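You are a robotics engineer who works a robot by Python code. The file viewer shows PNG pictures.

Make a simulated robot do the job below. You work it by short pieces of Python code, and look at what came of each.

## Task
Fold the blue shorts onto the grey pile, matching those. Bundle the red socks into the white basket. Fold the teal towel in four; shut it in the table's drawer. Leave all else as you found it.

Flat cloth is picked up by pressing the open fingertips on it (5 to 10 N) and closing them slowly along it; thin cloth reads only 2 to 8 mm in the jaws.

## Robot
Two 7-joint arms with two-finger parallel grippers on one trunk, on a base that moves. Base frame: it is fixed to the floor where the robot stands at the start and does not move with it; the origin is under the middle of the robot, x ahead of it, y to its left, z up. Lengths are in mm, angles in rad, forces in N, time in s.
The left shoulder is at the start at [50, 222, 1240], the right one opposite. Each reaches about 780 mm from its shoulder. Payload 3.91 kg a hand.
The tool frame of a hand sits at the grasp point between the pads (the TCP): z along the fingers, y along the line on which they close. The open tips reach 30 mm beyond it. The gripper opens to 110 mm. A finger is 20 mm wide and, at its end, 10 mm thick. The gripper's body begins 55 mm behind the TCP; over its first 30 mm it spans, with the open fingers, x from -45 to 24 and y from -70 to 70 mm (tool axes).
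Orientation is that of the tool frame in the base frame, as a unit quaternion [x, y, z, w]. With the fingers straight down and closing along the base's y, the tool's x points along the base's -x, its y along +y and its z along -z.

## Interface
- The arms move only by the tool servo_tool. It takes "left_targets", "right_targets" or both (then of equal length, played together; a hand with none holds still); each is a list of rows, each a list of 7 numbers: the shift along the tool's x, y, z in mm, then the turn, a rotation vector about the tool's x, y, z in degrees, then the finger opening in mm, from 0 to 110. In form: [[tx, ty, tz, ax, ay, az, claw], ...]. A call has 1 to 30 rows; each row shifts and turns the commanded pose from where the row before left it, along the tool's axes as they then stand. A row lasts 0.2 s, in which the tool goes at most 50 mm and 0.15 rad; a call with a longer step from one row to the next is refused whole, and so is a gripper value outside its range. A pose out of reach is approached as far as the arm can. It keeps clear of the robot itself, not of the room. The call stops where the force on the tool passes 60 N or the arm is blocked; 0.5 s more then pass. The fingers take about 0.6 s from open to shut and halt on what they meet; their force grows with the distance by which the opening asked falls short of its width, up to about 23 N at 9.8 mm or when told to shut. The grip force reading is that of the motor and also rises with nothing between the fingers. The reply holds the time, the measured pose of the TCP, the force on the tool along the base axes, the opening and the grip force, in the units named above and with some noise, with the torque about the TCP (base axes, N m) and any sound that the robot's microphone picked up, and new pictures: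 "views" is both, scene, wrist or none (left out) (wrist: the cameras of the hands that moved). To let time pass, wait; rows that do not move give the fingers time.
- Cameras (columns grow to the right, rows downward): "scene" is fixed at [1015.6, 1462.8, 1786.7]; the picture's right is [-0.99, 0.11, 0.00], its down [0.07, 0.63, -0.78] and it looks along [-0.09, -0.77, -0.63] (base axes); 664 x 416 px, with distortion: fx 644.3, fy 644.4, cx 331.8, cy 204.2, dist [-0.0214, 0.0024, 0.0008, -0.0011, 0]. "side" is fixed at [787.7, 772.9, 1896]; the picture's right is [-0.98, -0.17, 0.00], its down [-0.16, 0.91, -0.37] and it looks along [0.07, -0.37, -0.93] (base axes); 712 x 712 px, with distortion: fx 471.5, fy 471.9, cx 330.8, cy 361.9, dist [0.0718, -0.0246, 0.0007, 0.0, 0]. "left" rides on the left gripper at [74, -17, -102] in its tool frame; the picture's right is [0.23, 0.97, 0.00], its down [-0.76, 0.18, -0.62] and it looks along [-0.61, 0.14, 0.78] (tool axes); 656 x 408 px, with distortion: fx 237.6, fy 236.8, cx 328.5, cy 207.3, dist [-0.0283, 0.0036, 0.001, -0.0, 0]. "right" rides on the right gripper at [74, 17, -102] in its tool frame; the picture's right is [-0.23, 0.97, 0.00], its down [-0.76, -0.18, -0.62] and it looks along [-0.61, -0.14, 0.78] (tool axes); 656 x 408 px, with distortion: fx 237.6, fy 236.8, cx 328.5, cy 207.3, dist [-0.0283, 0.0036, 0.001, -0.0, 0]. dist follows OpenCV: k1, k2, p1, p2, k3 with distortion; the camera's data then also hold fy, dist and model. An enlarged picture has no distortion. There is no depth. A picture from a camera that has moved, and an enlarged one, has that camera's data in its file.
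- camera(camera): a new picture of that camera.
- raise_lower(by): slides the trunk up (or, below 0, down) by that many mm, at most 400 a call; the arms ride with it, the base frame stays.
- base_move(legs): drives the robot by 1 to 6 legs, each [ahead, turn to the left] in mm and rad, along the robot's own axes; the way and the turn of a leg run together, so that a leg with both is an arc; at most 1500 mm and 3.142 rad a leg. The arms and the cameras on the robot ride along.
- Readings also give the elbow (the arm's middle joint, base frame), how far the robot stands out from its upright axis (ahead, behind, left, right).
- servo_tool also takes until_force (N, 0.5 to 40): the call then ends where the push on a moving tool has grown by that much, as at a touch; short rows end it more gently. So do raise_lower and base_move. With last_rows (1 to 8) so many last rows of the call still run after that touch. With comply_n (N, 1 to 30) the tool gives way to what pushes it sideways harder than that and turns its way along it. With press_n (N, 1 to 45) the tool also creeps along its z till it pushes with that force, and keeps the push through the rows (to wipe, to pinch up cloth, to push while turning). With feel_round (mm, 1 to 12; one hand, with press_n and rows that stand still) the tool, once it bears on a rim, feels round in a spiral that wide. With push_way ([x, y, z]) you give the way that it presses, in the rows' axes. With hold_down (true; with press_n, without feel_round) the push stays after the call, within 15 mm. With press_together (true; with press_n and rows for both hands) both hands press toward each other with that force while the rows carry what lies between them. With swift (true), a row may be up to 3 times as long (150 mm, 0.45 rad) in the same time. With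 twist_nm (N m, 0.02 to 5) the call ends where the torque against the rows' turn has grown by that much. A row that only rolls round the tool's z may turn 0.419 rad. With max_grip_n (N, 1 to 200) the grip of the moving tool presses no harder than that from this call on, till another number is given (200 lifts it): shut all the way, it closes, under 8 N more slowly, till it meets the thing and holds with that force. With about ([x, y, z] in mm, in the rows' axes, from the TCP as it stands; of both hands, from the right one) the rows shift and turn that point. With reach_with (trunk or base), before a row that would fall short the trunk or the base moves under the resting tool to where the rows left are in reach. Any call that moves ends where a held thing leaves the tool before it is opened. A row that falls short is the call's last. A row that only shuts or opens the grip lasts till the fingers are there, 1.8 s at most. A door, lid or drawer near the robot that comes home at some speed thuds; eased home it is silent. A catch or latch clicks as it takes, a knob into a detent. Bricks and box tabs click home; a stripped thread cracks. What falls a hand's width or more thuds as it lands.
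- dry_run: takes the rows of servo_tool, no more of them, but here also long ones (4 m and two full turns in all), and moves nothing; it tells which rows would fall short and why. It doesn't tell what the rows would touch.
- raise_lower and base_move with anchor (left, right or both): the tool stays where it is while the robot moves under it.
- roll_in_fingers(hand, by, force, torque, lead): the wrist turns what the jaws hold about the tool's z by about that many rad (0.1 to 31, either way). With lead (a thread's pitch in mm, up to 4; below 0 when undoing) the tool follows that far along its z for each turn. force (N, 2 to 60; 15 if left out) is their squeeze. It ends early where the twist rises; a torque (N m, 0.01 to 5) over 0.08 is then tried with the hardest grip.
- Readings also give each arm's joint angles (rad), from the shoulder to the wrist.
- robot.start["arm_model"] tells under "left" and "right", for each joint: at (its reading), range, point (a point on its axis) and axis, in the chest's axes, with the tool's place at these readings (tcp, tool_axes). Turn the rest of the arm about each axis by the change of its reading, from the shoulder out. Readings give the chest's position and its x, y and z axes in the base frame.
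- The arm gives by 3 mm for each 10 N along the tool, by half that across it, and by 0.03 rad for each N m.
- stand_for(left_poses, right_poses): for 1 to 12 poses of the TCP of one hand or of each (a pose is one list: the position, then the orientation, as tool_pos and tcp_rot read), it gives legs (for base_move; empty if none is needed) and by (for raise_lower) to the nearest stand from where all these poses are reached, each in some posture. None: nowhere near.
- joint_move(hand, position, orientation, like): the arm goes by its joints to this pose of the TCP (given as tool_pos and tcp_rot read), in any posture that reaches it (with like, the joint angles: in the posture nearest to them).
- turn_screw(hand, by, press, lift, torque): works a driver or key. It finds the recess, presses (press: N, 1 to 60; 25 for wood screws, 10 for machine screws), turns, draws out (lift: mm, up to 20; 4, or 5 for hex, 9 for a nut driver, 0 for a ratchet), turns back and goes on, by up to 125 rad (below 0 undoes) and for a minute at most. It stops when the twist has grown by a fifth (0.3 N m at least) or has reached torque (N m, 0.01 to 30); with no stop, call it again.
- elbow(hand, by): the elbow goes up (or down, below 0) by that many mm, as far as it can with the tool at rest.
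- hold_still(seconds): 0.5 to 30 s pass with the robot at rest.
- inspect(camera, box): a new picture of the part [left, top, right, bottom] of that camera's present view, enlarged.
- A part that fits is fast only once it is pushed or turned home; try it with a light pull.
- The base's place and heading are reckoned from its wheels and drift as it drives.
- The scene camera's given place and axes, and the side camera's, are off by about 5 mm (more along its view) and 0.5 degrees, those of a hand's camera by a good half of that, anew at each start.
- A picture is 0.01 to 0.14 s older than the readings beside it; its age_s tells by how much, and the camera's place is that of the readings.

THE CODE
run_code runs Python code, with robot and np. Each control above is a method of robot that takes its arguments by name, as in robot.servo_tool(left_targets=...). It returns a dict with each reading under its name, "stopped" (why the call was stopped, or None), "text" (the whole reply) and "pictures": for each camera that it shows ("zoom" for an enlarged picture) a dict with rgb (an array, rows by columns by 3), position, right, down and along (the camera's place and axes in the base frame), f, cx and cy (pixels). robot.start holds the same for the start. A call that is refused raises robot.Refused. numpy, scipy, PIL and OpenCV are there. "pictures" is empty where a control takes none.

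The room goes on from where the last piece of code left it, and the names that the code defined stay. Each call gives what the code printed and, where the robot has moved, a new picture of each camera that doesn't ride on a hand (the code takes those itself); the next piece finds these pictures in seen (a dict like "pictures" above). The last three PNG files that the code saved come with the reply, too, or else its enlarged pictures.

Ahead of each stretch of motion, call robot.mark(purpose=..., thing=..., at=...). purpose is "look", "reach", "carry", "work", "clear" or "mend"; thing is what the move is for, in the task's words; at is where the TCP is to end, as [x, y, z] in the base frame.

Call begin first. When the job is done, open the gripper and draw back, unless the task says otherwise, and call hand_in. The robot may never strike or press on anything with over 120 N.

Request:
begin()

```text
The code runs in /workdir/runs/start0.
time: 0.0
left_tool_pos: [354.8, 432.4, 970.2]
left_tcp_rot: [0.0, 1.0, 0.0, 0.002]
left_wrist_force: [0.0, 0.0, 0.0]
left_wrist_torque: [0.0, 0.0, 0.0]
left_opening: 110.0
left_finger_force: 0.1
left_joint angles: [0.096, 1.337, -0.192, 1.878, 1.319, -1.55, 0.344]
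left_elbow: [76.0, 511.0, 1170.0]
right_tool_pos: [465.6, 15.2, 961.2]
right_tcp_rot: [0.001, 1.0, 0.001, 0.0]
right_wrist_force: [0.0, 0.0, 0.0]
right_wrist_torque: [0.0, 0.0, 0.0]
right_opening: 110.0
right_finger_force: 0.1
right_joint angles: [0.789, -0.141, -0.677, 1.323, 0.419, -2.009, 0.78]
right_elbow: [269.0, -168.0, 1045.0]
trunk travel left (down, up): [-482.0, 0.0]
robot x, y, heading: [-1.6, -2.9, 0.001]
stands out: [510.0, 290.0, 580.0, 290.0]
chest position: [-0.0, -0.0, 1240.5]
chest axes: [[1.0, 0.0, 0.0], [0.0, 1.0, 0.0], [0.0, 0.0, 1.0]]
at 0 s; pictures: scene, side
```

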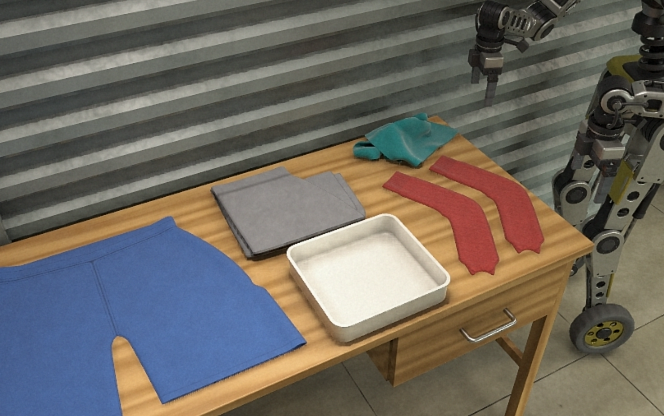

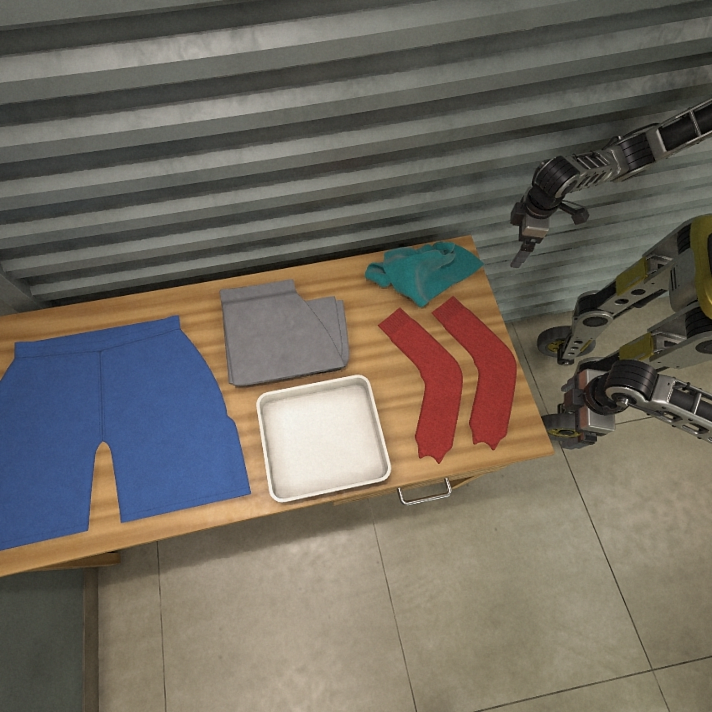

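```python
import json
print(robot.start.keys())
for k,v in robot.start.items():
    if k not in('pictures','text'): print(k, v)
for k,p in robot.start['pictures'].items():
    print(k,{a:(b if a!='rgb' else b.shape) for a,b in p.items()})
print([m for m in dir(robot) if not m.startswith('_')])
r=robot.inspect(camera='side',box=[190,200,570,520])
print(r['text'])
r2=robot.inspect(camera='side',box=[0,270,300,570])
r3=robot.inspect(camera='scene',box=[190,130,400,280])
```

```text
dict_keys(['stopped', 'text', 'time', 'left_tool_pos', 'left_tcp_rot', 'left_wrist_force', 'left_wrist_torque', 'left_opening', 'left_finger_force', 'left_joint angles', 'left_elbow', 'right_tool_pos', 'right_tcp_rot', 'right_wrist_force', 'right_wrist_torque', 'right_opening', 'right_finger_force', 'right_joint angles', 'right_elbow', 'trunk travel left (down, up)', 'robot x, y, heading', 'stands out', 'chest position', 'chest axes', 'pictures', 'arm_model'])
stopped None
time 0.0
left_tool_pos [354.8, 432.4, 970.2]
left_tcp_rot [0.0, 1.0, 0.0, 0.002]
left_wrist_force [0.0, 0.0, 0.0]
left_wrist_torque [0.0, 0.0, 0.0]
left_opening 110.0
left_finger_force 0.1
left_joint angles [0.096, 1.337, -0.192, 1.878, 1.319, -1.55, 0.344]
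left_elbow [76.0, 511.0, 1170.0]
right_tool_pos [465.6, 15.2, 961.2]
right_tcp_rot [0.001, 1.0, 0.001, 0.0]
right_wrist_force [0.0, 0.0, 0.0]
right_wrist_torque [0.0, 0.0, 0.0]
right_opening 110.0
right_finger_force 0.1
right_joint angles [0.789, -0.141, -0.677, 1.323, 0.419, -2.009, 0.78]
right_elbow [269.0, -168.0, 1045.0]
trunk travel left (down, up) [-482.0, 0.0]
robot x, y, heading [-1.6, -2.9, 0.001]
stands out [510.0, 290.0, 580.0, 290.0]
chest position [-0.0, -0.0, 1240.5]
chest axes [[1.0, 0.0, 0.0], [0.0, 1.0, 0.0], [0.0, 0.0, 1.0]]
arm_model {'left': {'at': [0.09529, 1.3371, -0.19129, 1.87745, 1.32034, -1.55038, 0.34296], 'range': [[-1.15192, 2.96706], [-0.40143, 2.56563], [-2.56563, 2.56563], [0.03491, 2.51327], [-2.86234, 2.86234], [-2.00713, 2.00713], [-3.00197, 3.00197]], 'point': [[50.0, 157.8, 0.0], [50.0, 222.2, 0.0], [52.0, 309.1, -20.6], [76.5, 510.9, -70.4], [169.7, 498.2, -77.0], [354.1, 432.5, -80.3], [354.3, 432.5, -135.3]], 'axis': [[0.0, -1.0, 0.0], [0.9955, 0.0, 0.0951], [-0.022, -0.9728, 0.2306], [-0.0985, -0.2274, -0.9688], [-0.9419, 0.3356, 0.0169], [-0.3357, -0.942, -0.0006], [-0.0035, 0.0006, 1.0]], 'slides': [False, False, False, False, False, False, False], 'tcp': [354.8, 432.4, -270.3], 'tool_axes': [[-1.0, -0.0007, -0.0035], [-0.0007, 1.0, -0.0006], [0.0035, -0.0006, -1.0]]}, 'right': {'at': [0.78924, -0.14102, -0.67736, 1.32296, 0.41923, -2.0087, 0.78069], 'range': [[-1.15192, 2.96706], [-0.40143, 2.56563], [-2.56563, 2.56563], [0.03491, 2.51327], [-2.86234, 2.86234], [-2.00713, 2.00713], [-3.00197, 3.00197]], 'point': [[50.0, -157.8, 0.0], [50.0, -222.2, 0.0], [112.7, -209.7, -62.3], [268.9, -168.0, -195.3], [339.4, -109.7, -172.6], [465.5, 14.9, -89.3], [465.6, 14.9, -144.3]], 'axis': [[0.0, -1.0, 0.0], [-0.7044, 0.0, -0.7098], [0.7027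, 0.1406, -0.6975], [0.5192, -0.7715, 0.3677], [0.6439, 0.636, 0.4253], [0.703, -0.7112, -0.0008], [0.0004, 0.0016, -1.0]], 'slides': [False, False, False, False, False, False, False], 'tcp': [465.6, 15.2, -279.3], 'tool_axes': [[-1.0, 0.001, -0.0004], [0.001, 1.0, 0.0016], [0.0004, 0.0016, -1.0]]}}
scene {'position': array([1015.6, 1462.8, 1786.7]), 'right': array([-0.994 ,  0.1098,  0.    ]), 'down': array([ 0.0694,  0.628 , -0.7751]), 'along': array([-0.0851, -0.7704, -0.6318]), 'f': 644.3, 'cx': 331.8, 'cy': 204.2, 'fy': 644.4, 'dist': array([-0.0214,  0.0024,  0.0008, -0.0011,  0.    ]), 'model': 'radial', 'age_s': 0.096, 'rgb': (416, 664, 3)}
right {'position': array([ 391.6,   32.6, 1064.4]), 'right': array([0.2317, 0.9728, 0.0014]), 'down': array([ 0.7607, -0.182 ,  0.623 ]), 'along': array([ 0.6064, -0.1433, -0.7821]), 'f': 237.6, 'cx': 328.5, 'cy': 207.3, 'fy': 236.8, 'dist': array([-0.0283,  0.0036,  0.001 , -0.    ,  0.    ]), 'model': 'radial', 'age_s': 0.045, 'rgb': (408, 656, 3)}
left {'position': array([ 281.6,  416.2, 1073. ]), 'right': array([-0.2244,  0.9745, -0.0018]), 'down': array([0.76  , 0.1761, 0.6256]), 'along': array([ 0.6099,  0.1389, -0.7802]), 'f': 237.6, 'cx': 328.5, 'cy': 207.3, 'fy': 236.8, 'dist': array([-0.0283,  0.0036,  0.001 , -0.    ,  0.    ]), 'model': 'radial', 'age_s': 0.026, 'rgb': (408, 656, 3)}
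side {'position': array([ 787.7,  772.9, 1896. ]), 'right': array([-0.9848, -0.1738,  0.    ]), 'down': array([-0.1611,  0.913 , -0.3749]), 'along': array([ 0.0651, -0.3692, -0.9271]), 'f': 471.5, 'cx': 330.8, 'cy': 361.9, 'fy': 471.9, 'dist': array([ 0.0718, -0.0246,  0.0007,  0.    ,  0.    ]), 'model': 'radial', 'age_s': 0.078, 'rgb': (712, 712, 3)}
['Refused', 'start']
1.90 times; it has an f, cx and cy of its own
at 0 s; pictures: 002_zoom.png, 003_zoom.png, 004_zoom.png
```

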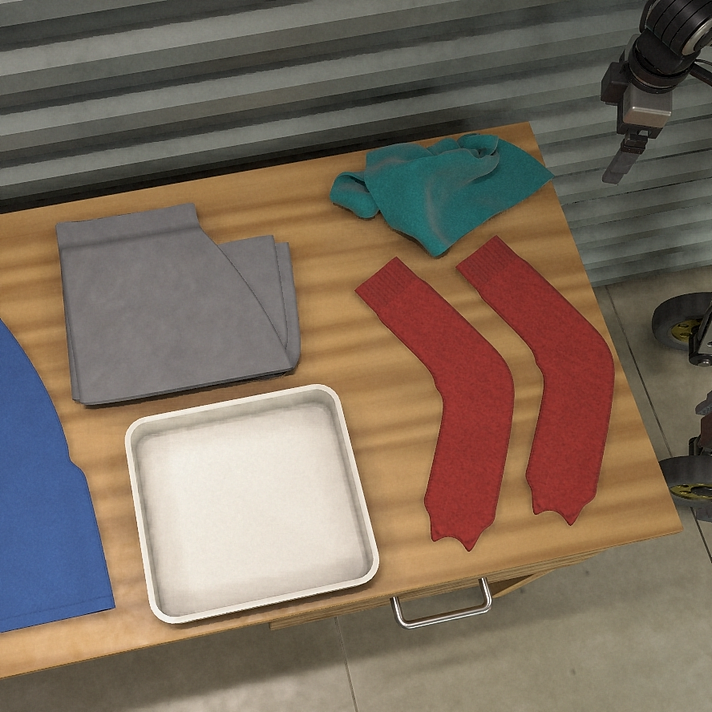

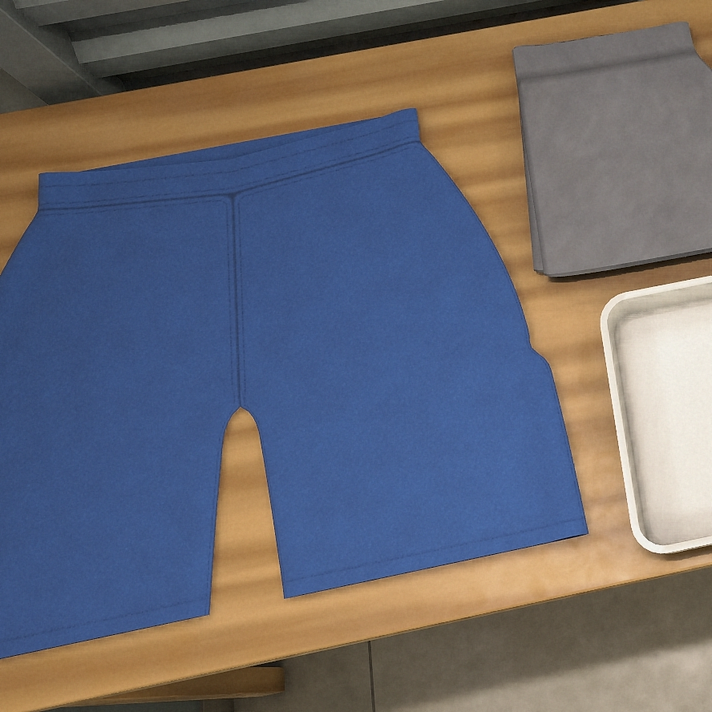

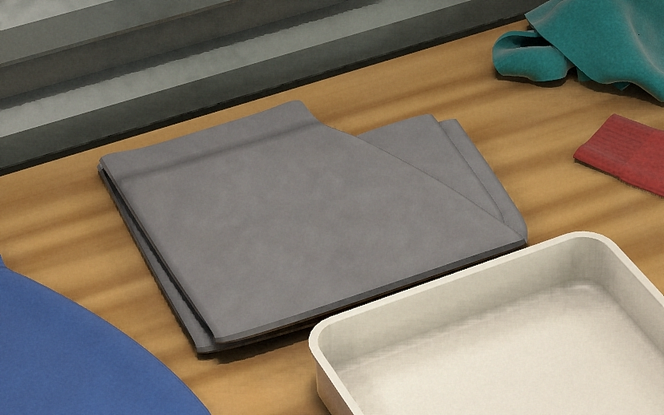

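```python
import cv2, numpy as np
from PIL import Image
from scipy.spatial.transform import Rotation as Rot
np.set_printoptions(precision=1,suppress=True,linewidth=160)
def Kd(p):
    K=np.array([[p['f'],0,p['cx']],[0,p.get('fy',p['f']),p['cy']],[0,0,1.]])
    d=np.array(p.get('dist',np.zeros(5)) if p.get('dist',None) is not None else np.zeros(5),float)
    return K,d
def camR(p):
    M=np.array([p['right'],p['down'],p['along']],float)
    U,S,Vt=np.linalg.svd(M); return U@Vt
def ray(p,u,v):
    K,d=Kd(p)
    n=cv2.undistortPoints(np.array([[[u,v]]],float),K,d)[0,0]
    r=camR(p).T@np.array([n[0],n[1],1.]); return np.array(p['position'],float),r/np.linalg.norm(r)
def onz(p,u,v,z):
    o,r=ray(p,u,v); return o+r*(z-o[2])/r[2]
def tri(*obs):
    A=np.zeros((3,3));b=np.zeros(3);L=[]
    for p,u,v in obs:
        o,r=ray(p,u,v);P=np.eye(3)-np.outer(r,r);A+=P;b+=P@o;L.append((o,P))
    x=np.linalg.solve(A,b)
    return x,[round(float(np.linalg.norm(P@(x-o))),1) for o,P in L]
def proj(p,X):
    X=np.atleast_2d(np.array(X,float));K,d=Kd(p)
    c=(X-np.array(p['position']))@camR(p).T
    uv,_=cv2.projectPoints(c,np.zeros(3),np.zeros(3),K,d)
    uv=uv[:,0]; uv[c[:,2]<=0]=-1e4
    return uv
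def ortho(p,z,x0,x1,y0,y1,s=1.0,grid=50):
    # picture right = -x, down = +y  (as seen from the table's front)
    xs=np.arange(x1,x0,-1/s);ys=np.arange(y0,y1,1/s)
    XX,YY=np.meshgrid(xs,ys)
    c=(np.stack([XX,YY,np.full_like(XX,z)],-1)-np.array(p['position']))@camR(p).T
    K,d=Kd(p);zz=np.maximum(c[...,2],1e-3);a=c[...,0]/zz;b=c[...,1]/zz;r2=a*a+b*b
    k=1+d[0]*r2+d[1]*r2*r2+d[4]*r2**3
    u=K[0,0]*(a*k+2*d[2]*a*b+d[3]*(r2+2*a*a))+K[0,2];v=K[1,1]*(b*k+d[2]*(r2+2*b*b)+2*d[3]*a*b)+K[1,2]
    u[(c[...,2]<=0)|(r2>4)]=-100
    im=cv2.remap(np.ascontiguousarray(p['rgb']),u.astype(np.float32),v.astype(np.float32),cv2.INTER_CUBIC)
    if grid:
        ov=im.copy()
        for x in range(int(np.ceil(x0/grid)*grid),int(x1)+1,grid):
            c_=int(round((x1-x)*s));cv2.line(ov,(c_,0),(c_,im.shape[0]),(255,255,0),1)
        for y in range(int(np.ceil(y0/grid)*grid),int(y1)+1,grid):
            r_=int(round((y-y0)*s));cv2.line(ov,(0,r_),(im.shape[1],r_),(255,255,0),1)
        im=cv2.addWeighted(im,0.75,ov,0.25,0)
        st=grid*(2 if grid*s<45 else 1)
        for x in range(int(np.ceil(x0/st)*st),int(x1)+1,st):
            cv2.putText(im,str(x),(int((x1-x)*s)-14,12),0,0.38,(255,255,255),1,cv2.LINE_AA)
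        for y in range(int(np.ceil(y0/st)*st),int(y1)+1,st):
            cv2.putText(im,str(y),(2,int((y-y0)*s)+4),0,0.38,(255,255,255),1,cv2.LINE_AA)
    return im
def save(im,n): Image.fromarray(im).save(n+'.png')
S0=robot.start['pictures']
sc,sd=S0['scene'],S0['side']
pairs={'tabFR':((595,246),(554,454)),'tabBR':((438,115),(470,236)),'shortsHemR':((306,344),(251,493)),'hemRin':((161,403),(121,522)),'waistR':((171,216),(179,316)),'crotch':((118,335),(104,441)),'greyBL':((211,187),(220,290)),'sockcuff':((383,186),(378,325))}
for k,(a,b) in pairs.items(): print(k,tri((sc,*a),(sd,*b)))
save(np.vstack([S0['left']['rgb'],S0['right']['rgb']]),'hands')
```

```text
tabFR (array([316.3, 473.1, 800.8]), [6.2, 6.2])
tabBR (array([547.8, -79.3, 825.3]), [7.5, 7.5])
shortsHemR (array([981.3, 680.5, 808.2]), [3.0, 3.0])
hemRin (array([1241.5,  783.8,  810.5]), [1.5, 1.5])
waistR (array([1261.9,  290. ,  824.2]), [1.4, 1.4])
crotch (array([1337.6,  624. ,  813.4]), [2.2, 2.2])
greyBL (array([1172.9,  207. ,  838.7]), [3.2, 3.2])
sockcuff (array([757.7, 227. , 821.7]), [5.4, 5.4])
at 0 s; pictures: hands.png
```

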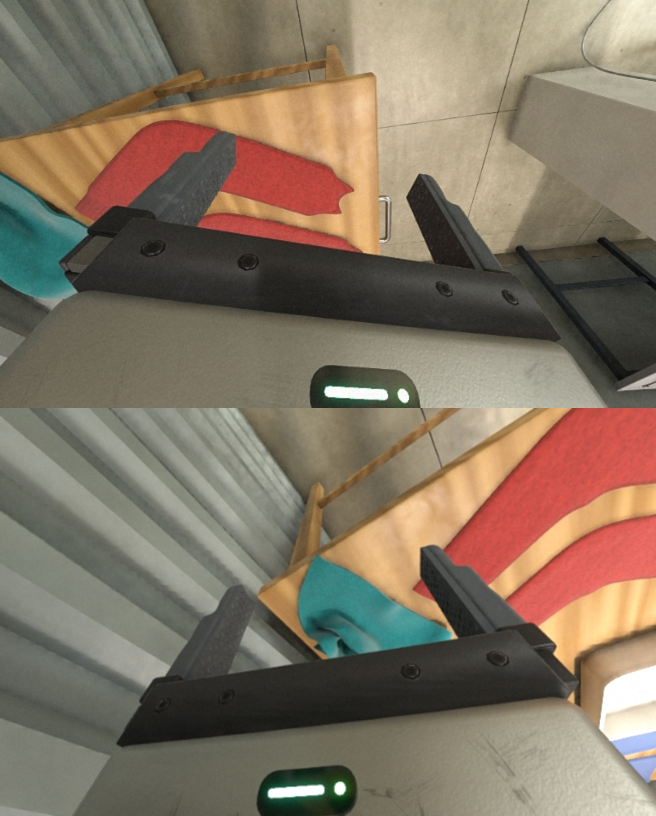

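```python
save(ortho(sd,815,200,1750,-200,1100,s=0.7,grid=100),'o1')
save(ortho(sd,0,-900,2300,-300,2000,s=0.33,grid=200),'o2')
save(ortho(S0['left'],0,-900,2300,-300,2400,s=0.3,grid=200),'o3')
```

```text
at 0 s; pictures: o1.png, o2.png, o3.png
```

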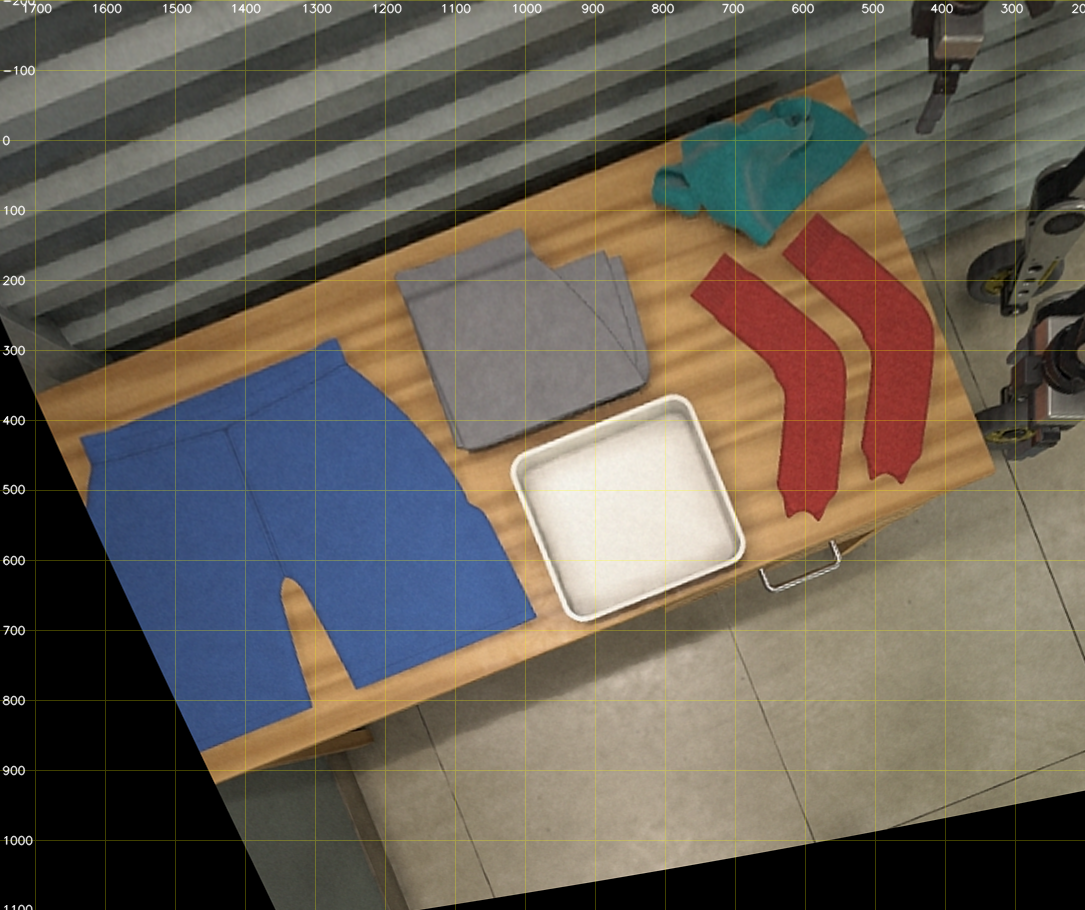

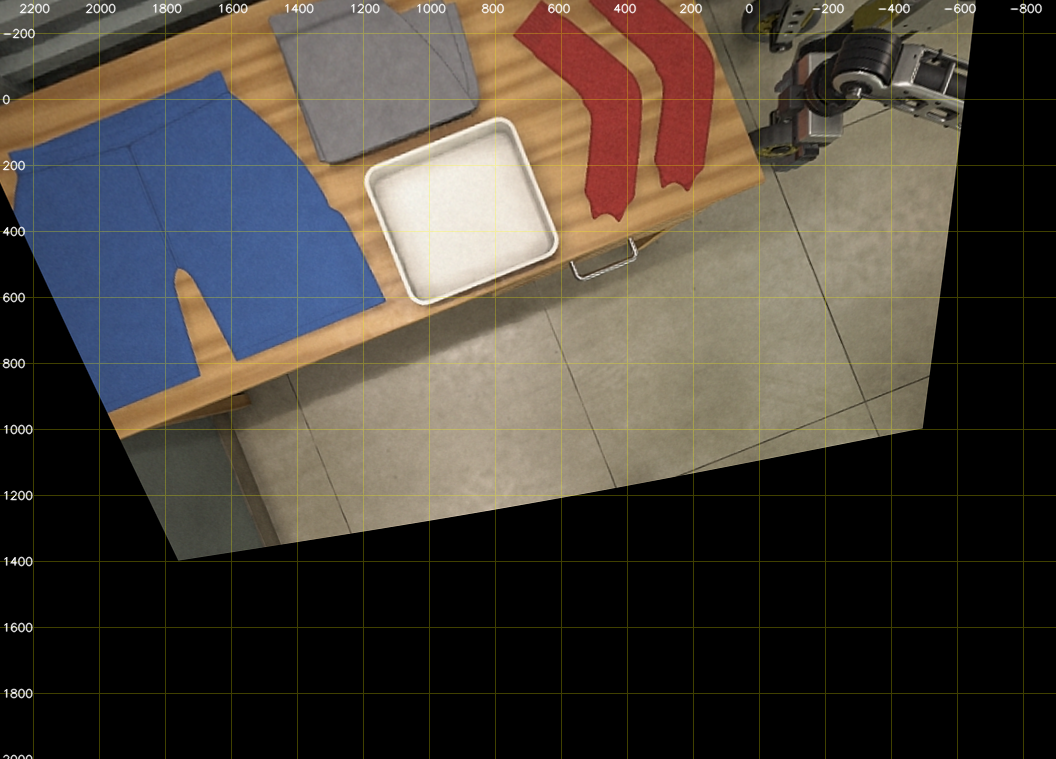

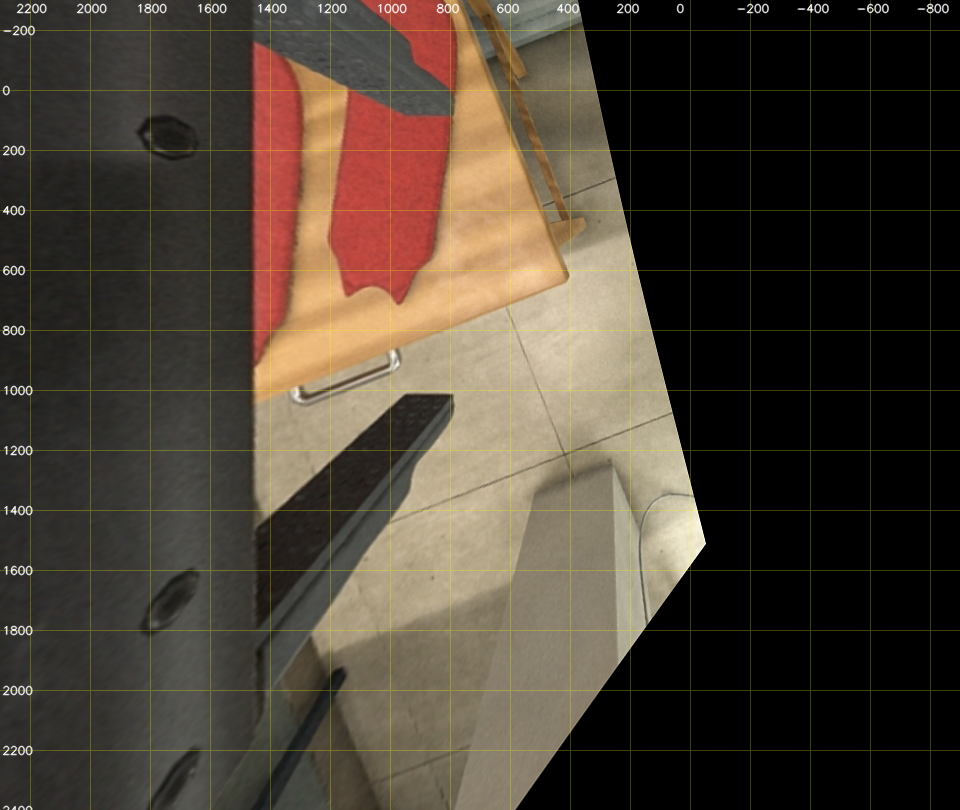

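```python
Z={}
def zoom(cam,box,name=None):
    r=robot.inspect(camera=cam,box=list(map(int,box)));p=r['pictures']['zoom']
    if name: Z[name]=p
    return p
a=zoom('side',[210,262,360,412],'grey_sd')
b=zoom('scene',[200,160,310,270],'grey_scL')
c=zoom('scene',[280,160,380,230],'grey_scR')
```

```text
at 0 s; pictures: 005_zoom.png, 006_zoom.png, 007_zoom.png
```

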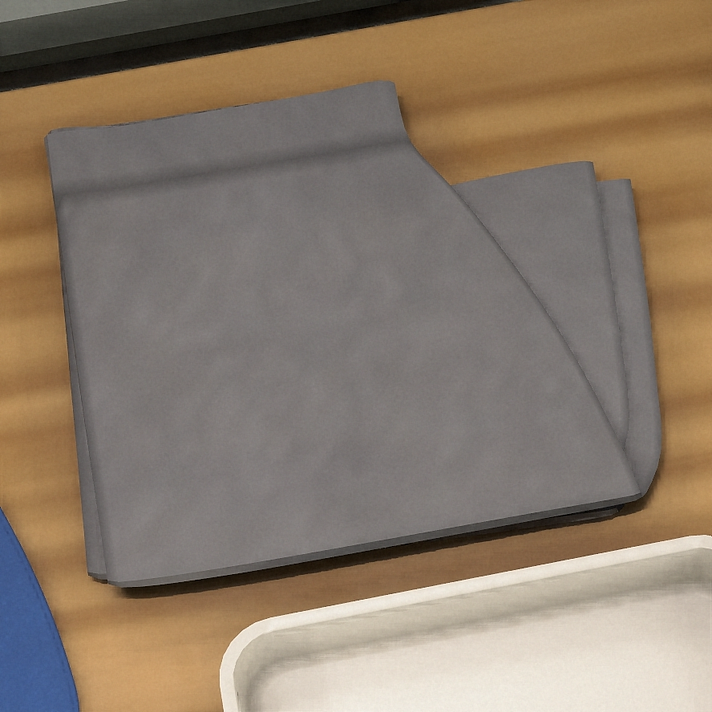

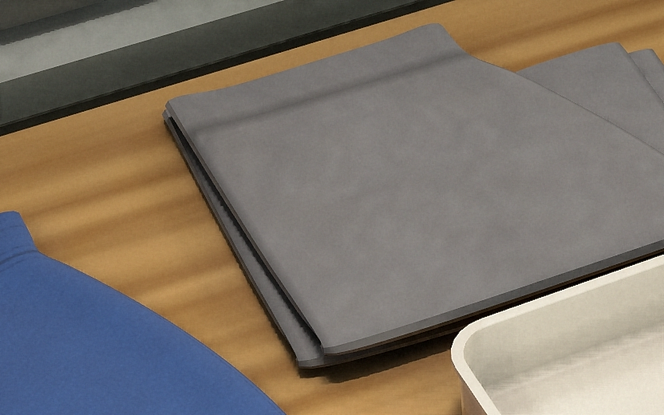

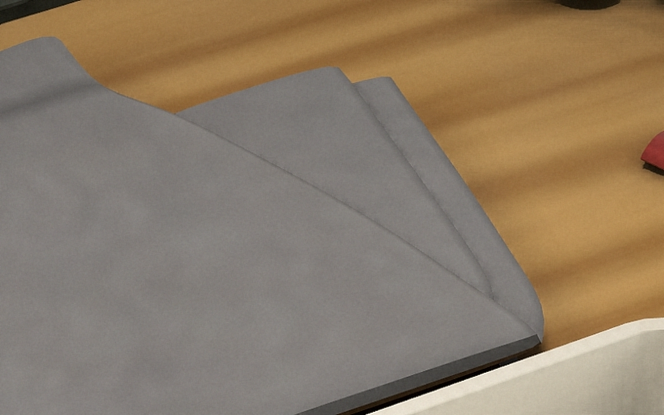

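```python
a=zoom('left',[380,0,656,408],'room_l')
b=zoom('scene',[440,0,664,416],'robot_sc')
c=zoom('side',[0,400,312,712],'wall_sd')
```

```text
at 0 s; pictures: 008_zoom.png, 009_zoom.png, 010_zoom.png
```

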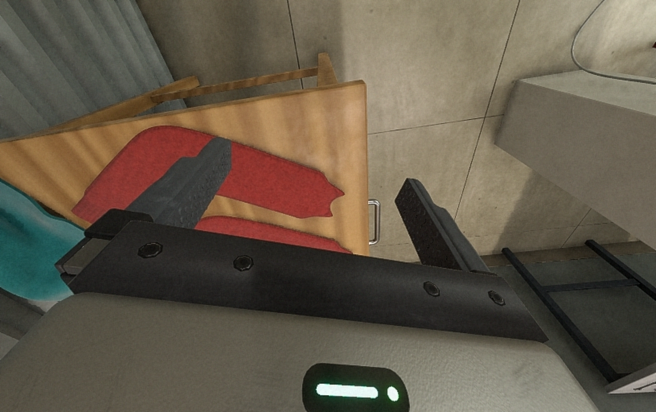

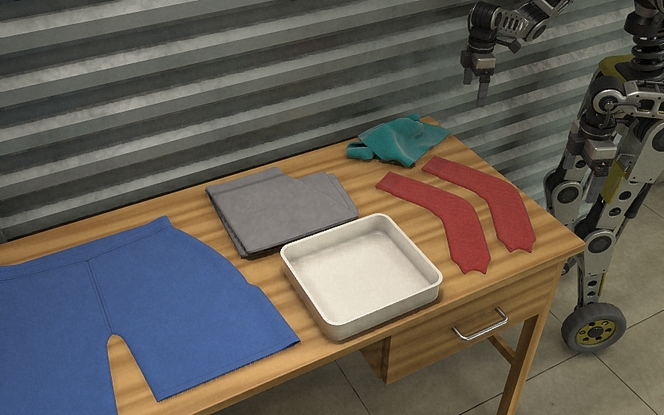

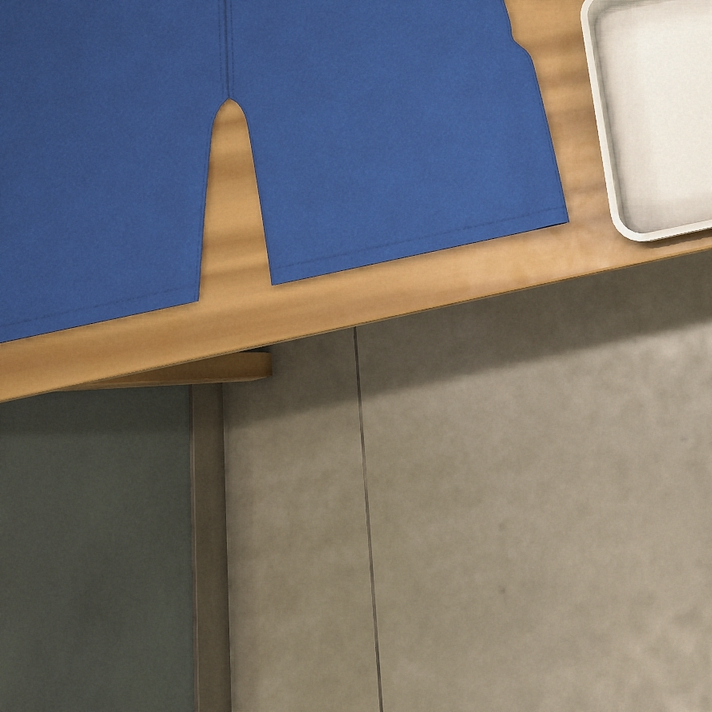

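```python
a=zoom('scene',[350,100,610,290],'sc_R')
b=zoom('side',[350,220,600,470],'sd_R')
c=zoom('scene',[0,190,340,416],'sc_L')
for k in('sc_R','sd_R','sc_L'): print({a:(b if a!='rgb' else b.shape) for a,b in Z[k].items()})
```

```text
{'position': array([1015.6, 1462.8, 1786.7]), 'right': array([-1. ,  0.1,  0. ]), 'down': array([ 0.1,  0.6, -0.8]), 'along': array([-0.1, -0.8, -0.6]), 'f': 1399.5, 'cx': 8.0, 'cy': 227.8, 'age_s': 0.096, 'rgb': (415, 664, 3)}
{'position': array([ 787.7,  772.9, 1896. ]), 'right': array([-1. , -0.2,  0. ]), 'down': array([-0.2,  0.9, -0.4]), 'along': array([ 0.1, -0.4, -0.9]), 'f': 1350.7, 'cx': -49.4, 'cy': 403.8, 'age_s': 0.078, 'rgb': (712, 712, 3)}
{'position': array([1015.6, 1462.8, 1786.7]), 'right': array([-1. ,  0.1,  0. ]), 'down': array([ 0.1,  0.6, -0.8]), 'along': array([-0.1, -0.8, -0.6]), 'f': 1176.4, 'cx': 625.4, 'cy': 26.2, 'age_s': 0.096, 'rgb': (415, 664, 3)}
at 0 s; pictures: 011_zoom.png, 012_zoom.png, 013_zoom.png
```

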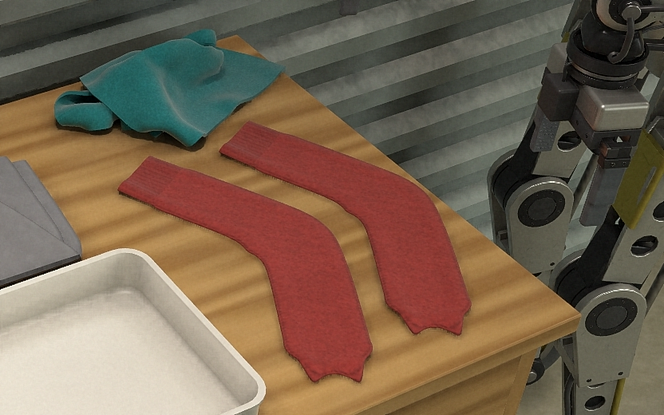

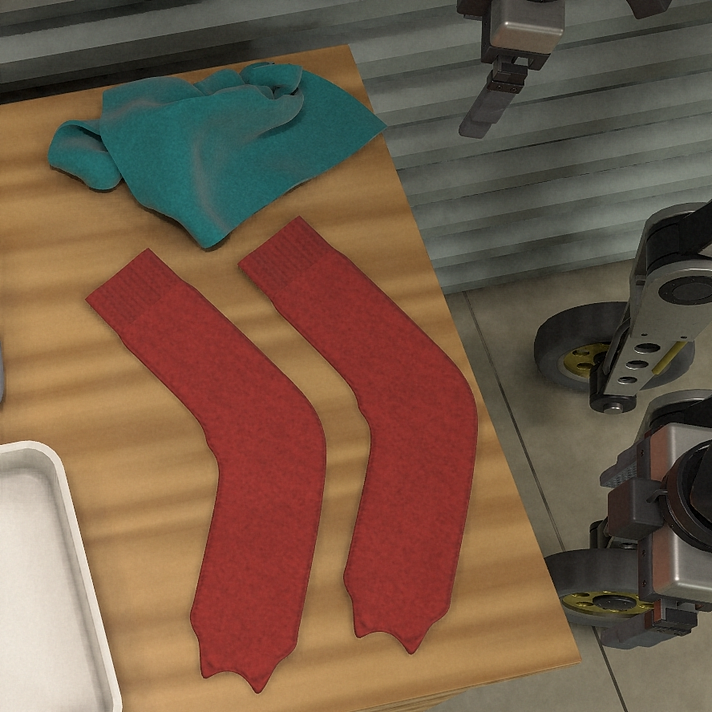

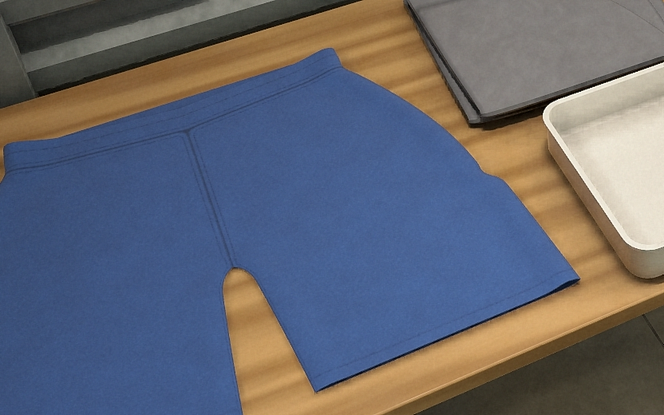

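```python
from scipy.optimize import least_squares
Z['sd_L']=r2['pictures']['zoom']
R_,L_=Z['sd_R'],Z['sd_L']
pts={ # name: (height over table, [(cam, pic, u, v)])
'FR':(0,[('scene',Z['sc_R'],581,315),('side',R_,580,661),('left',Z['room_l'],366,81)]),
'BR':(0,[('scene',Z['sc_R'],238,35),('side',R_,348,44),('right',S0['right'],259,185)]),
's1a':(5,[('scene',Z['sc_R'],119,188),('side',R_,85,299)]),
's1b':(5,[('scene',Z['sc_R'],151,156),('side',R_,148,248)]),
's2a':(5,[('scene',Z['sc_R'],219,150),('side',R_,238,263)]),
's2b':(5,[('scene',Z['sc_R'],251,121),('side',R_,299,215),('right',S0['right'],413,180)]),
't1a':(3,[('scene',Z['sc_R'],314,381),('side',R_,206,678)]),
't1b':(3,[('scene',Z['sc_R'],360,381),('side',R_,259,693)]),
't2a':(3,[('scene',Z['sc_R'],415,333),('side',R_,358,638),('left',Z['room_l'],332,217)]),
't2b':(3,[('scene',Z['sc_R'],460,333),('side',R_,412,654),('left',Z['room_l'],345,193)]),
'hRo':(5,[('scene',Z['sc_L'],580,278),('side',L_,588,534)]),
'hRi':(4,[('scene',Z['sc_L'],316,390),('side',L_,285,598)]),
'cr':(3,[('scene',Z['sc_L'],236,267),('side',L_,241,406)]),
'wR':(5,[('scene',Z['sc_L'],333,48),('side',L_,416,108)]),
'wC':(5,[('scene',Z['sc_L'],188,130),('side',L_,234,194)]),
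'wL':(5,[('scene',Z['sc_L'],5,143),('side',L_,39,173)]),
}
cams=['scene','side','left','right']
def corr(p,c):
    q=dict(p);Rm=Rot.from_rotvec(c[:3]).as_matrix()
    M=camR(p)
    q['right'],q['down'],q['along']=Rm@M[0],Rm@M[1],Rm@M[2];q['position']=np.array(p['position'])+c[3:];return q
names=list(pts)
def res(x):
    C={c:x[6*i:6*i+6] for i,c in enumerate(cams)};zt=x[24];out=[]
    for j,n in enumerate(names):
        h,obs=pts[n];X=[x[25+2*j],x[26+2*j],zt+h]
        for c,p,u,v in obs:
            e=proj(corr(p,C[c]),X)[0]-[u,v];out+=list(e/(1.5 if c in('scene','side') else 1.2))
    for c in cams:
        k=1 if c in('scene','side') else 0.6
        out+=list(C[c][:3]/(0.006*k))+list(C[c][3:]/(4*k))
    return np.array(out)
x0=np.r_[np.zeros(24),815,np.concatenate([onz(pts[n][1][1][1],*pts[n][1][1][2:],815)[:2] for n in names])]
sol=least_squares(res,x0,x_scale=np.r_[[.005,.005,.005,4,4,4]*4,np.ones(1+2*len(names))])
x=sol.x;CC={c:x[6*i:6*i+6] for i,c in enumerate(cams)};ZT=x[24]
print('zt',ZT,'cost',sol.cost)
for c in cams: print(c,np.degrees(CC[c][:3]).round(2).tolist(),CC[c][3:])
P={n:x[25+2*j:27+2*j] for j,n in enumerate(names)}
for n in P: print(n,P[n])
print(sol.fun)
sdc=corr(sd,CC['side']);scc=corr(sc,CC['scene'])
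e=[onz(corr(Z['wall_sd'],CC['side']),0,402,ZT),onz(corr(Z['wall_sd'],CC['side']),711,248,ZT)]
for q in e:
    d=q[:2]-P['FR'];print(np.degrees(np.arctan2(d[1],d[0])))
d=P['FR']-P['BR'];print(np.degrees(np.arctan2(d[1],d[0]))-90,np.linalg.norm(d))
```

```text
zt 801.9507315329147 cost 17.49843001419155
scene [0.21, -0.0, 0.19] [-0.5 -0.3  0. ]
side [0.18, 0.25, -0.21] [-0.4 -1.2  1.1]
left [0.02, 0.04, 0.02] [ 0.9  1.1 -2.3]
right [-0.06, -0.01, 0.04] [-0.6 -0.5  1.8]
FR [314.3 473.2]
BR [538.9 -99.4]
s1a [755.2 220.4]
s1b [706.  160.1]
s2a [623.9 160.4]
s2b [572.7 101.2]
t1a [614.8 539.7]
t1b [571.  544.5]
t2a [495.9 485.6]
t2b [451.1 491.4]
hRo [978.6 682.7]
hRi [1239.   786.3]
cr [1338.7  624.2]
wR [1264.9  280.4]
wC [1423.2  411.4]
wL [1632.   419.8]
[ 0.2 -0.3  0.8 -0.1 -0.1  0.9  0.2  0.  -0.   1.  -0.8  0.8 -0.5  0.7  0.5 -0.2 -0.1 -0.6 -0.   0.3  0.3  0.6 -0.1 -0.3 -0.7 -0.9  0.1 -0.1  0.6 -0.6  0.6
 -0.1 -0.5 -0.2  0.  -0.  -0.  -0.  -0.1  0.5 -0.5 -0.5  0.6 -1.2 -0.2  0.9  0.1 -0.3 -0.2 -0.3  0.1  0.3 -0.  -0.3  0.4 -0.9 -0.6  0.5 -0.5 -1.6  0.2  1.1
  0.3 -0.  -0.3 -0.   0.5 -1.1 -0.6  0.6 -0.7  2.5  1.1 -1.5  0.6 -0.   0.6 -0.1 -0.1  0.   0.5  0.7 -0.6 -0.1 -0.3  0.3  0.1  0.2  0.1  0.4  0.5 -0.9 -0.3
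 -0.1  0.2 -0.2 -0.2  0.8]
21.65758710384831
21.712508729137994
21.419907664037197 615.0603067724301
at 0 s; pictures: none, as the robot has not moved
```

```python
TH=np.radians(21.6-90);O_T=np.array([*P['FR'],0.])
def Rz(a): c,s=np.cos(a),np.sin(a);return np.array([[c,-s,0],[s,c,0],[0,0,1.]])
def toT(p,RT=None,OT=None):
    RT=Rz(TH) if RT is None else RT;OT=O_T if OT is None else OT
    q=dict(p);M=camR(p)
    q['right'],q['down'],q['along']=RT.T@M[0],RT.T@M[1],RT.T@M[2];q['position']=RT.T@(np.array(p['position'])-OT);return q
def fixT(p,cam): return toT(corr(p,CC[cam]))
def top(p,z,X0,X1,Y0,Y1,s=1.0,grid=50):
    # table frame: up = +X (to the wall), left = +Y
    ys=Y1-np.arange(int((Y1-Y0)*s))/s;xs=X1-np.arange(int((X1-X0)*s))/s
    YY,XX=np.meshgrid(ys,xs)
    c=(np.stack([XX,YY,np.full_like(XX,z)],-1)-np.array(p['position']))@camR(p).T
    K,d=Kd(p);zz=np.maximum(c[...,2],1e-3);a=c[...,0]/zz;b=c[...,1]/zz;r2=a*a+b*b
    k=1+d[0]*r2+d[1]*r2*r2+d[4]*r2**3
    u=K[0,0]*(a*k+2*d[2]*a*b+d[3]*(r2+2*a*a))+K[0,2];v=K[1,1]*(b*k+d[2]*(r2+2*b*b)+2*d[3]*a*b)+K[1,2]
    u[(c[...,2]<=0)|(r2>3.2)]=-100
    im=cv2.remap(np.ascontiguousarray(p['rgb']),u.astype(np.float32),v.astype(np.float32),cv2.INTER_CUBIC)
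    return gridon(im,X0,X1,Y0,Y1,s,grid) if grid else im
def gridon(im,X0,X1,Y0,Y1,s,grid):
    ov=im.copy()
    for y in range(int(np.ceil(Y0/grid)*grid),int(Y1)+1,grid):
        c_=int(round((Y1-y)*s));cv2.line(ov,(c_,0),(c_,im.shape[0]),(255,255,0),1)
    for x in range(int(np.ceil(X0/grid)*grid),int(X1)+1,grid):
        r_=int(round((X1-x)*s));cv2.line(ov,(0,r_),(im.shape[1],r_),(255,255,0),1)
    im=cv2.addWeighted(im,0.78,ov,0.22,0)
    st=grid*(2 if grid*s<38 else 1)
    for y in range(int(np.ceil(Y0/st)*st),int(Y1)+1,st):
        cv2.putText(im,str(y),(int((Y1-y)*s)-14,12),0,0.38,(255,255,255),1,cv2.LINE_AA)
    for x in range(int(np.ceil(X0/st)*st),int(X1)+1,st):
        cv2.putText(im,str(x),(2,int((X1-x)*s)+4),0,0.38,(255,255,255),1,cv2.LINE_AA)
    return im
sdT=fixT(sd,'side');scT=fixT(sc,'scene');lT=fixT(S0['left'],'left')
print(sdT['position'],scT['position'],'robot',Rz(TH).T@(-O_T))
save(top(sdT,ZT+3,-100,680,-60,1420,s=0.8,grid=50),'o1')
a=top(sdT,0,-1700,800,-1000,1700,s=0.38,grid=0);b=top(lT,0,-1700,800,-1000,1700,s=0.38,grid=0);c=top(scT,0,-1700,800,-1000,1700,s=0.38,grid=0)
save(gridon(b,-1700,800,-1000,1700,0.38,100),'o2')
m=a.sum(2)==0;a[m]=c[m]
save(gridon(a,-1700,800,-1000,1700,0.38,100),'o3')
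```

```text
[-103.4  549.7 1897.1] [-661.8 1015.8 1786.7] robot [ 324.3 -466.4    0. ]
at 0 s; pictures: o1.png, o2.png, o3.png
```

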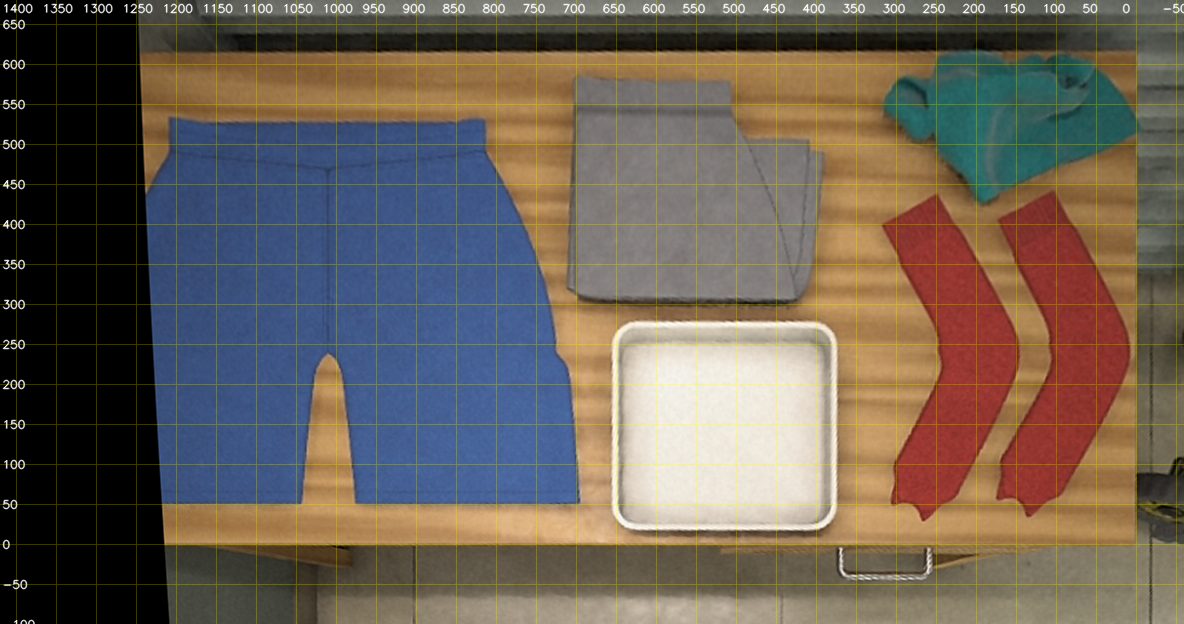

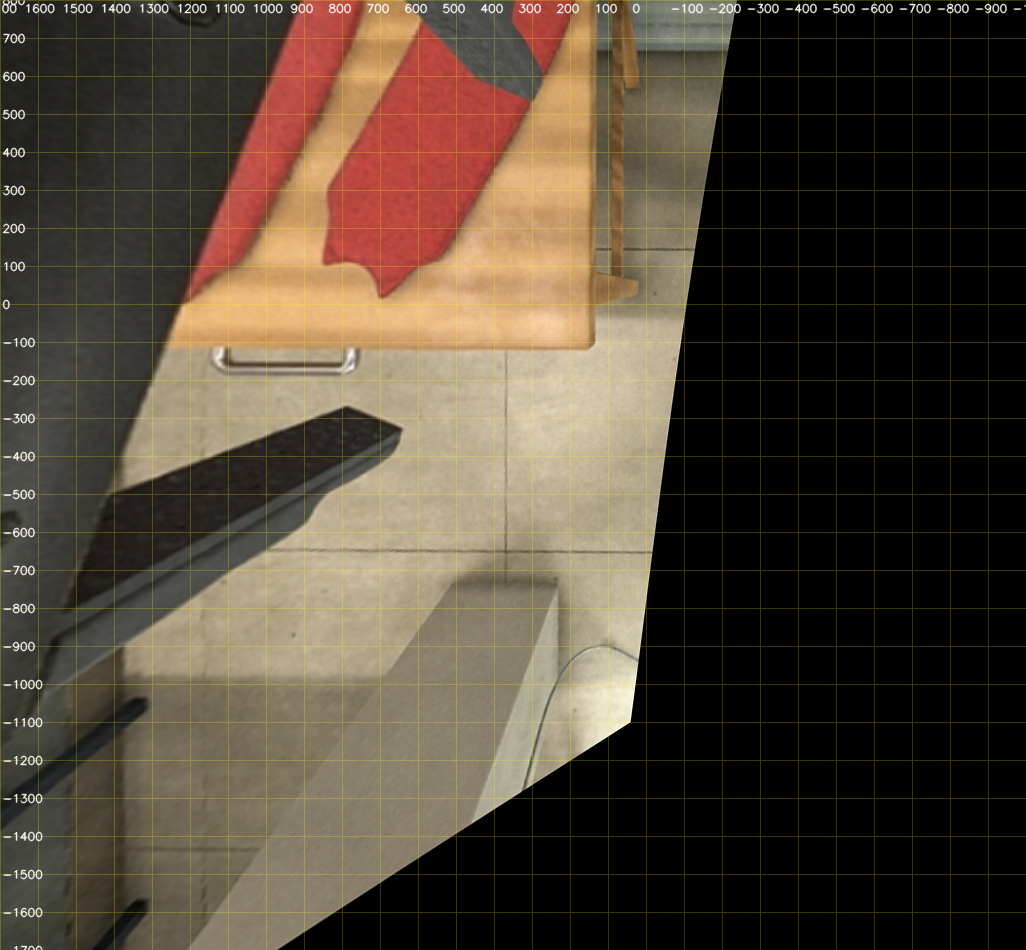

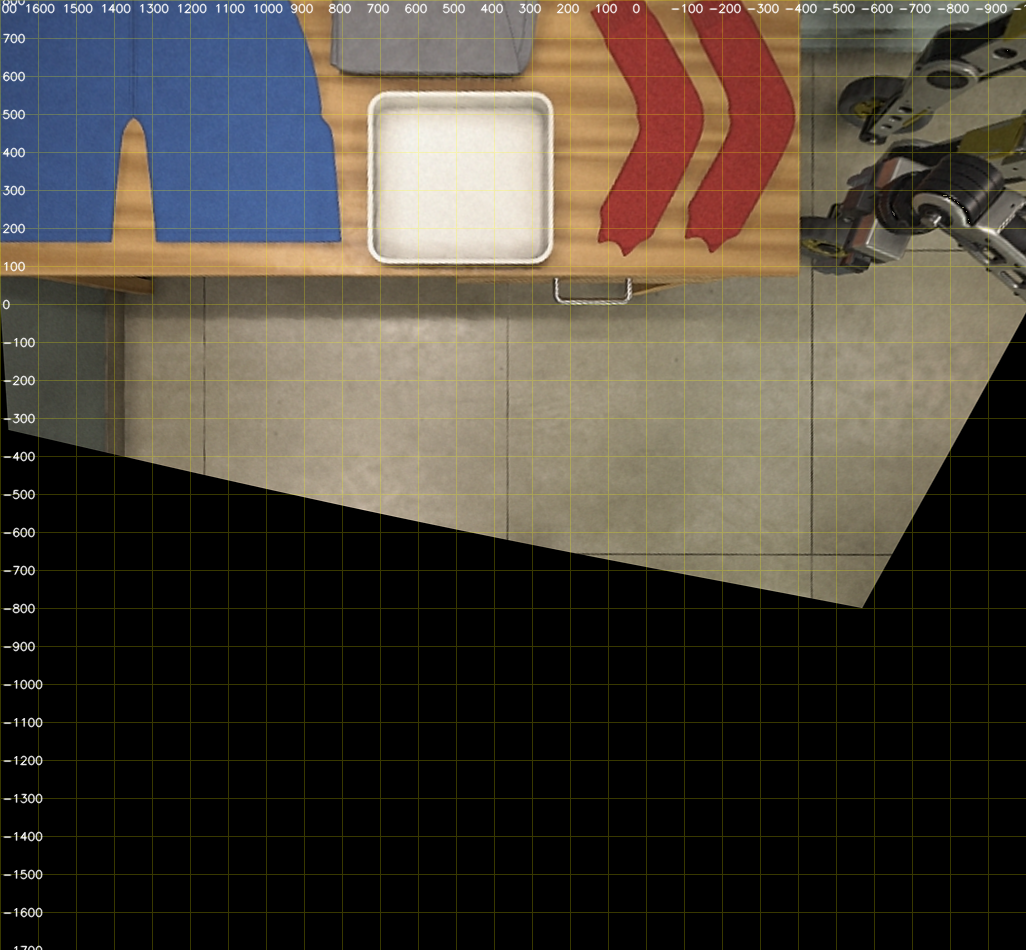

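```python
AM=robot.start['arm_model']
def fk(h,q,full=False):
    m=AM[h];R=np.eye(3);t=np.zeros(3);pts=[];axs=[]
    for i in range(7):
        p=np.array(m['point'][i]);a=np.array(m['axis'][i]);a=a/np.linalg.norm(a)
        pts.append(R@p+t);axs.append(R@a)
        Ri=Rot.from_rotvec(a*(q[i]-m['at'][i])).as_matrix()
        t=R@(p-Ri@p)+t;R=R@Ri
    T=np.array(m['tool_axes']);U,S,Vt=np.linalg.svd(T);T=U@Vt
    out=(R@np.array(m['tcp'])+t,R@T.T)
    return out+(np.array(pts),np.array(axs)) if full else out
print(fk('left',np.zeros(7),True)[2]);print(fk('left',np.zeros(7))); print(fk('right',np.zeros(7)))
RD=np.diag([-1.,1,-1])
def oriT(yaw=0,pitch=0,roll=0):
    # fingers down; yaw about z; pitch>0 leans the fingers ahead (+X); roll>0 leans the fingers to +Y
    return Rot.from_euler('x',roll,degrees=True).as_matrix()@Rot.from_euler('y',-pitch,degrees=True).as_matrix()@Rz(np.radians(yaw))@RD
def pose0(p,R): return list(Rz(TH)@np.array(p,float)+O_T)+list(Rot.from_matrix(Rz(TH)@R).as_quat())
def endof(legs,x=0,y=0,th=0):
    for d,a in legs:
        if abs(a)<1e-6: x+=d*np.cos(th);y+=d*np.sin(th)
        else: x+=d/a*(np.sin(th+a)-np.sin(th));y+=-d/a*(np.cos(th+a)-np.cos(th))
        th+=a
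    return x,y,th
for X in (200,350,450,520,580):
    r=robot.stand_for(left_poses=[pose0([X,1150,835],oriT())],right_poses=[pose0([X,800,835],oriT())])
    print(X,r['text'].replace('\n',' | '))
    if r.get('legs') is not None:
        x_,y_,t_=endof(r['legs']);print('   T:',Rz(TH).T@(np.array([x_,y_,0])-O_T),np.degrees(t_-TH))
a=zoom('scene',[520,30,664,360],'rb1')
b=zoom('side',[512,200,712,460],'rb2')
```

```text
[[  50.   157.8    0. ]
 [  50.   222.2    0. ]
 [  50.   222.2  -89.3]
 [  70.   222.2 -297.7]
 [  50.   222.1 -389.8]
 [  50.   222.1 -585.6]
 [  50.   222.2 -640.6]]
(array([  50. ,  222.2, -775.6]), array([[-1., -0., -0.],
       [-0.,  1., -0.],
       [ 0., -0., -1.]]))
(array([  50. , -222.3, -775.7]), array([[-1., -0., -0.],
       [-0.,  1., -0.],
       [ 0., -0., -1.]]))
200 legs: [[0.0, 0.785], [1272.8, 0.0], [0.0, -1.833]] | by: -100.0
   T: [-180.8  701.9    0. ] 8.354023070289731
350 legs: [[0.0, 0.714], [1488.7, 0.0], [0.0, -1.761]] | by: -200.0
   T: [-168.   938.6    0. ] 8.41131884980282
450 legs: None | by: None
520 legs: None | by: None
580 legs: None | by: None
at 0 s; pictures: scene, side, 019_zoom.png, 020_zoom.png
```

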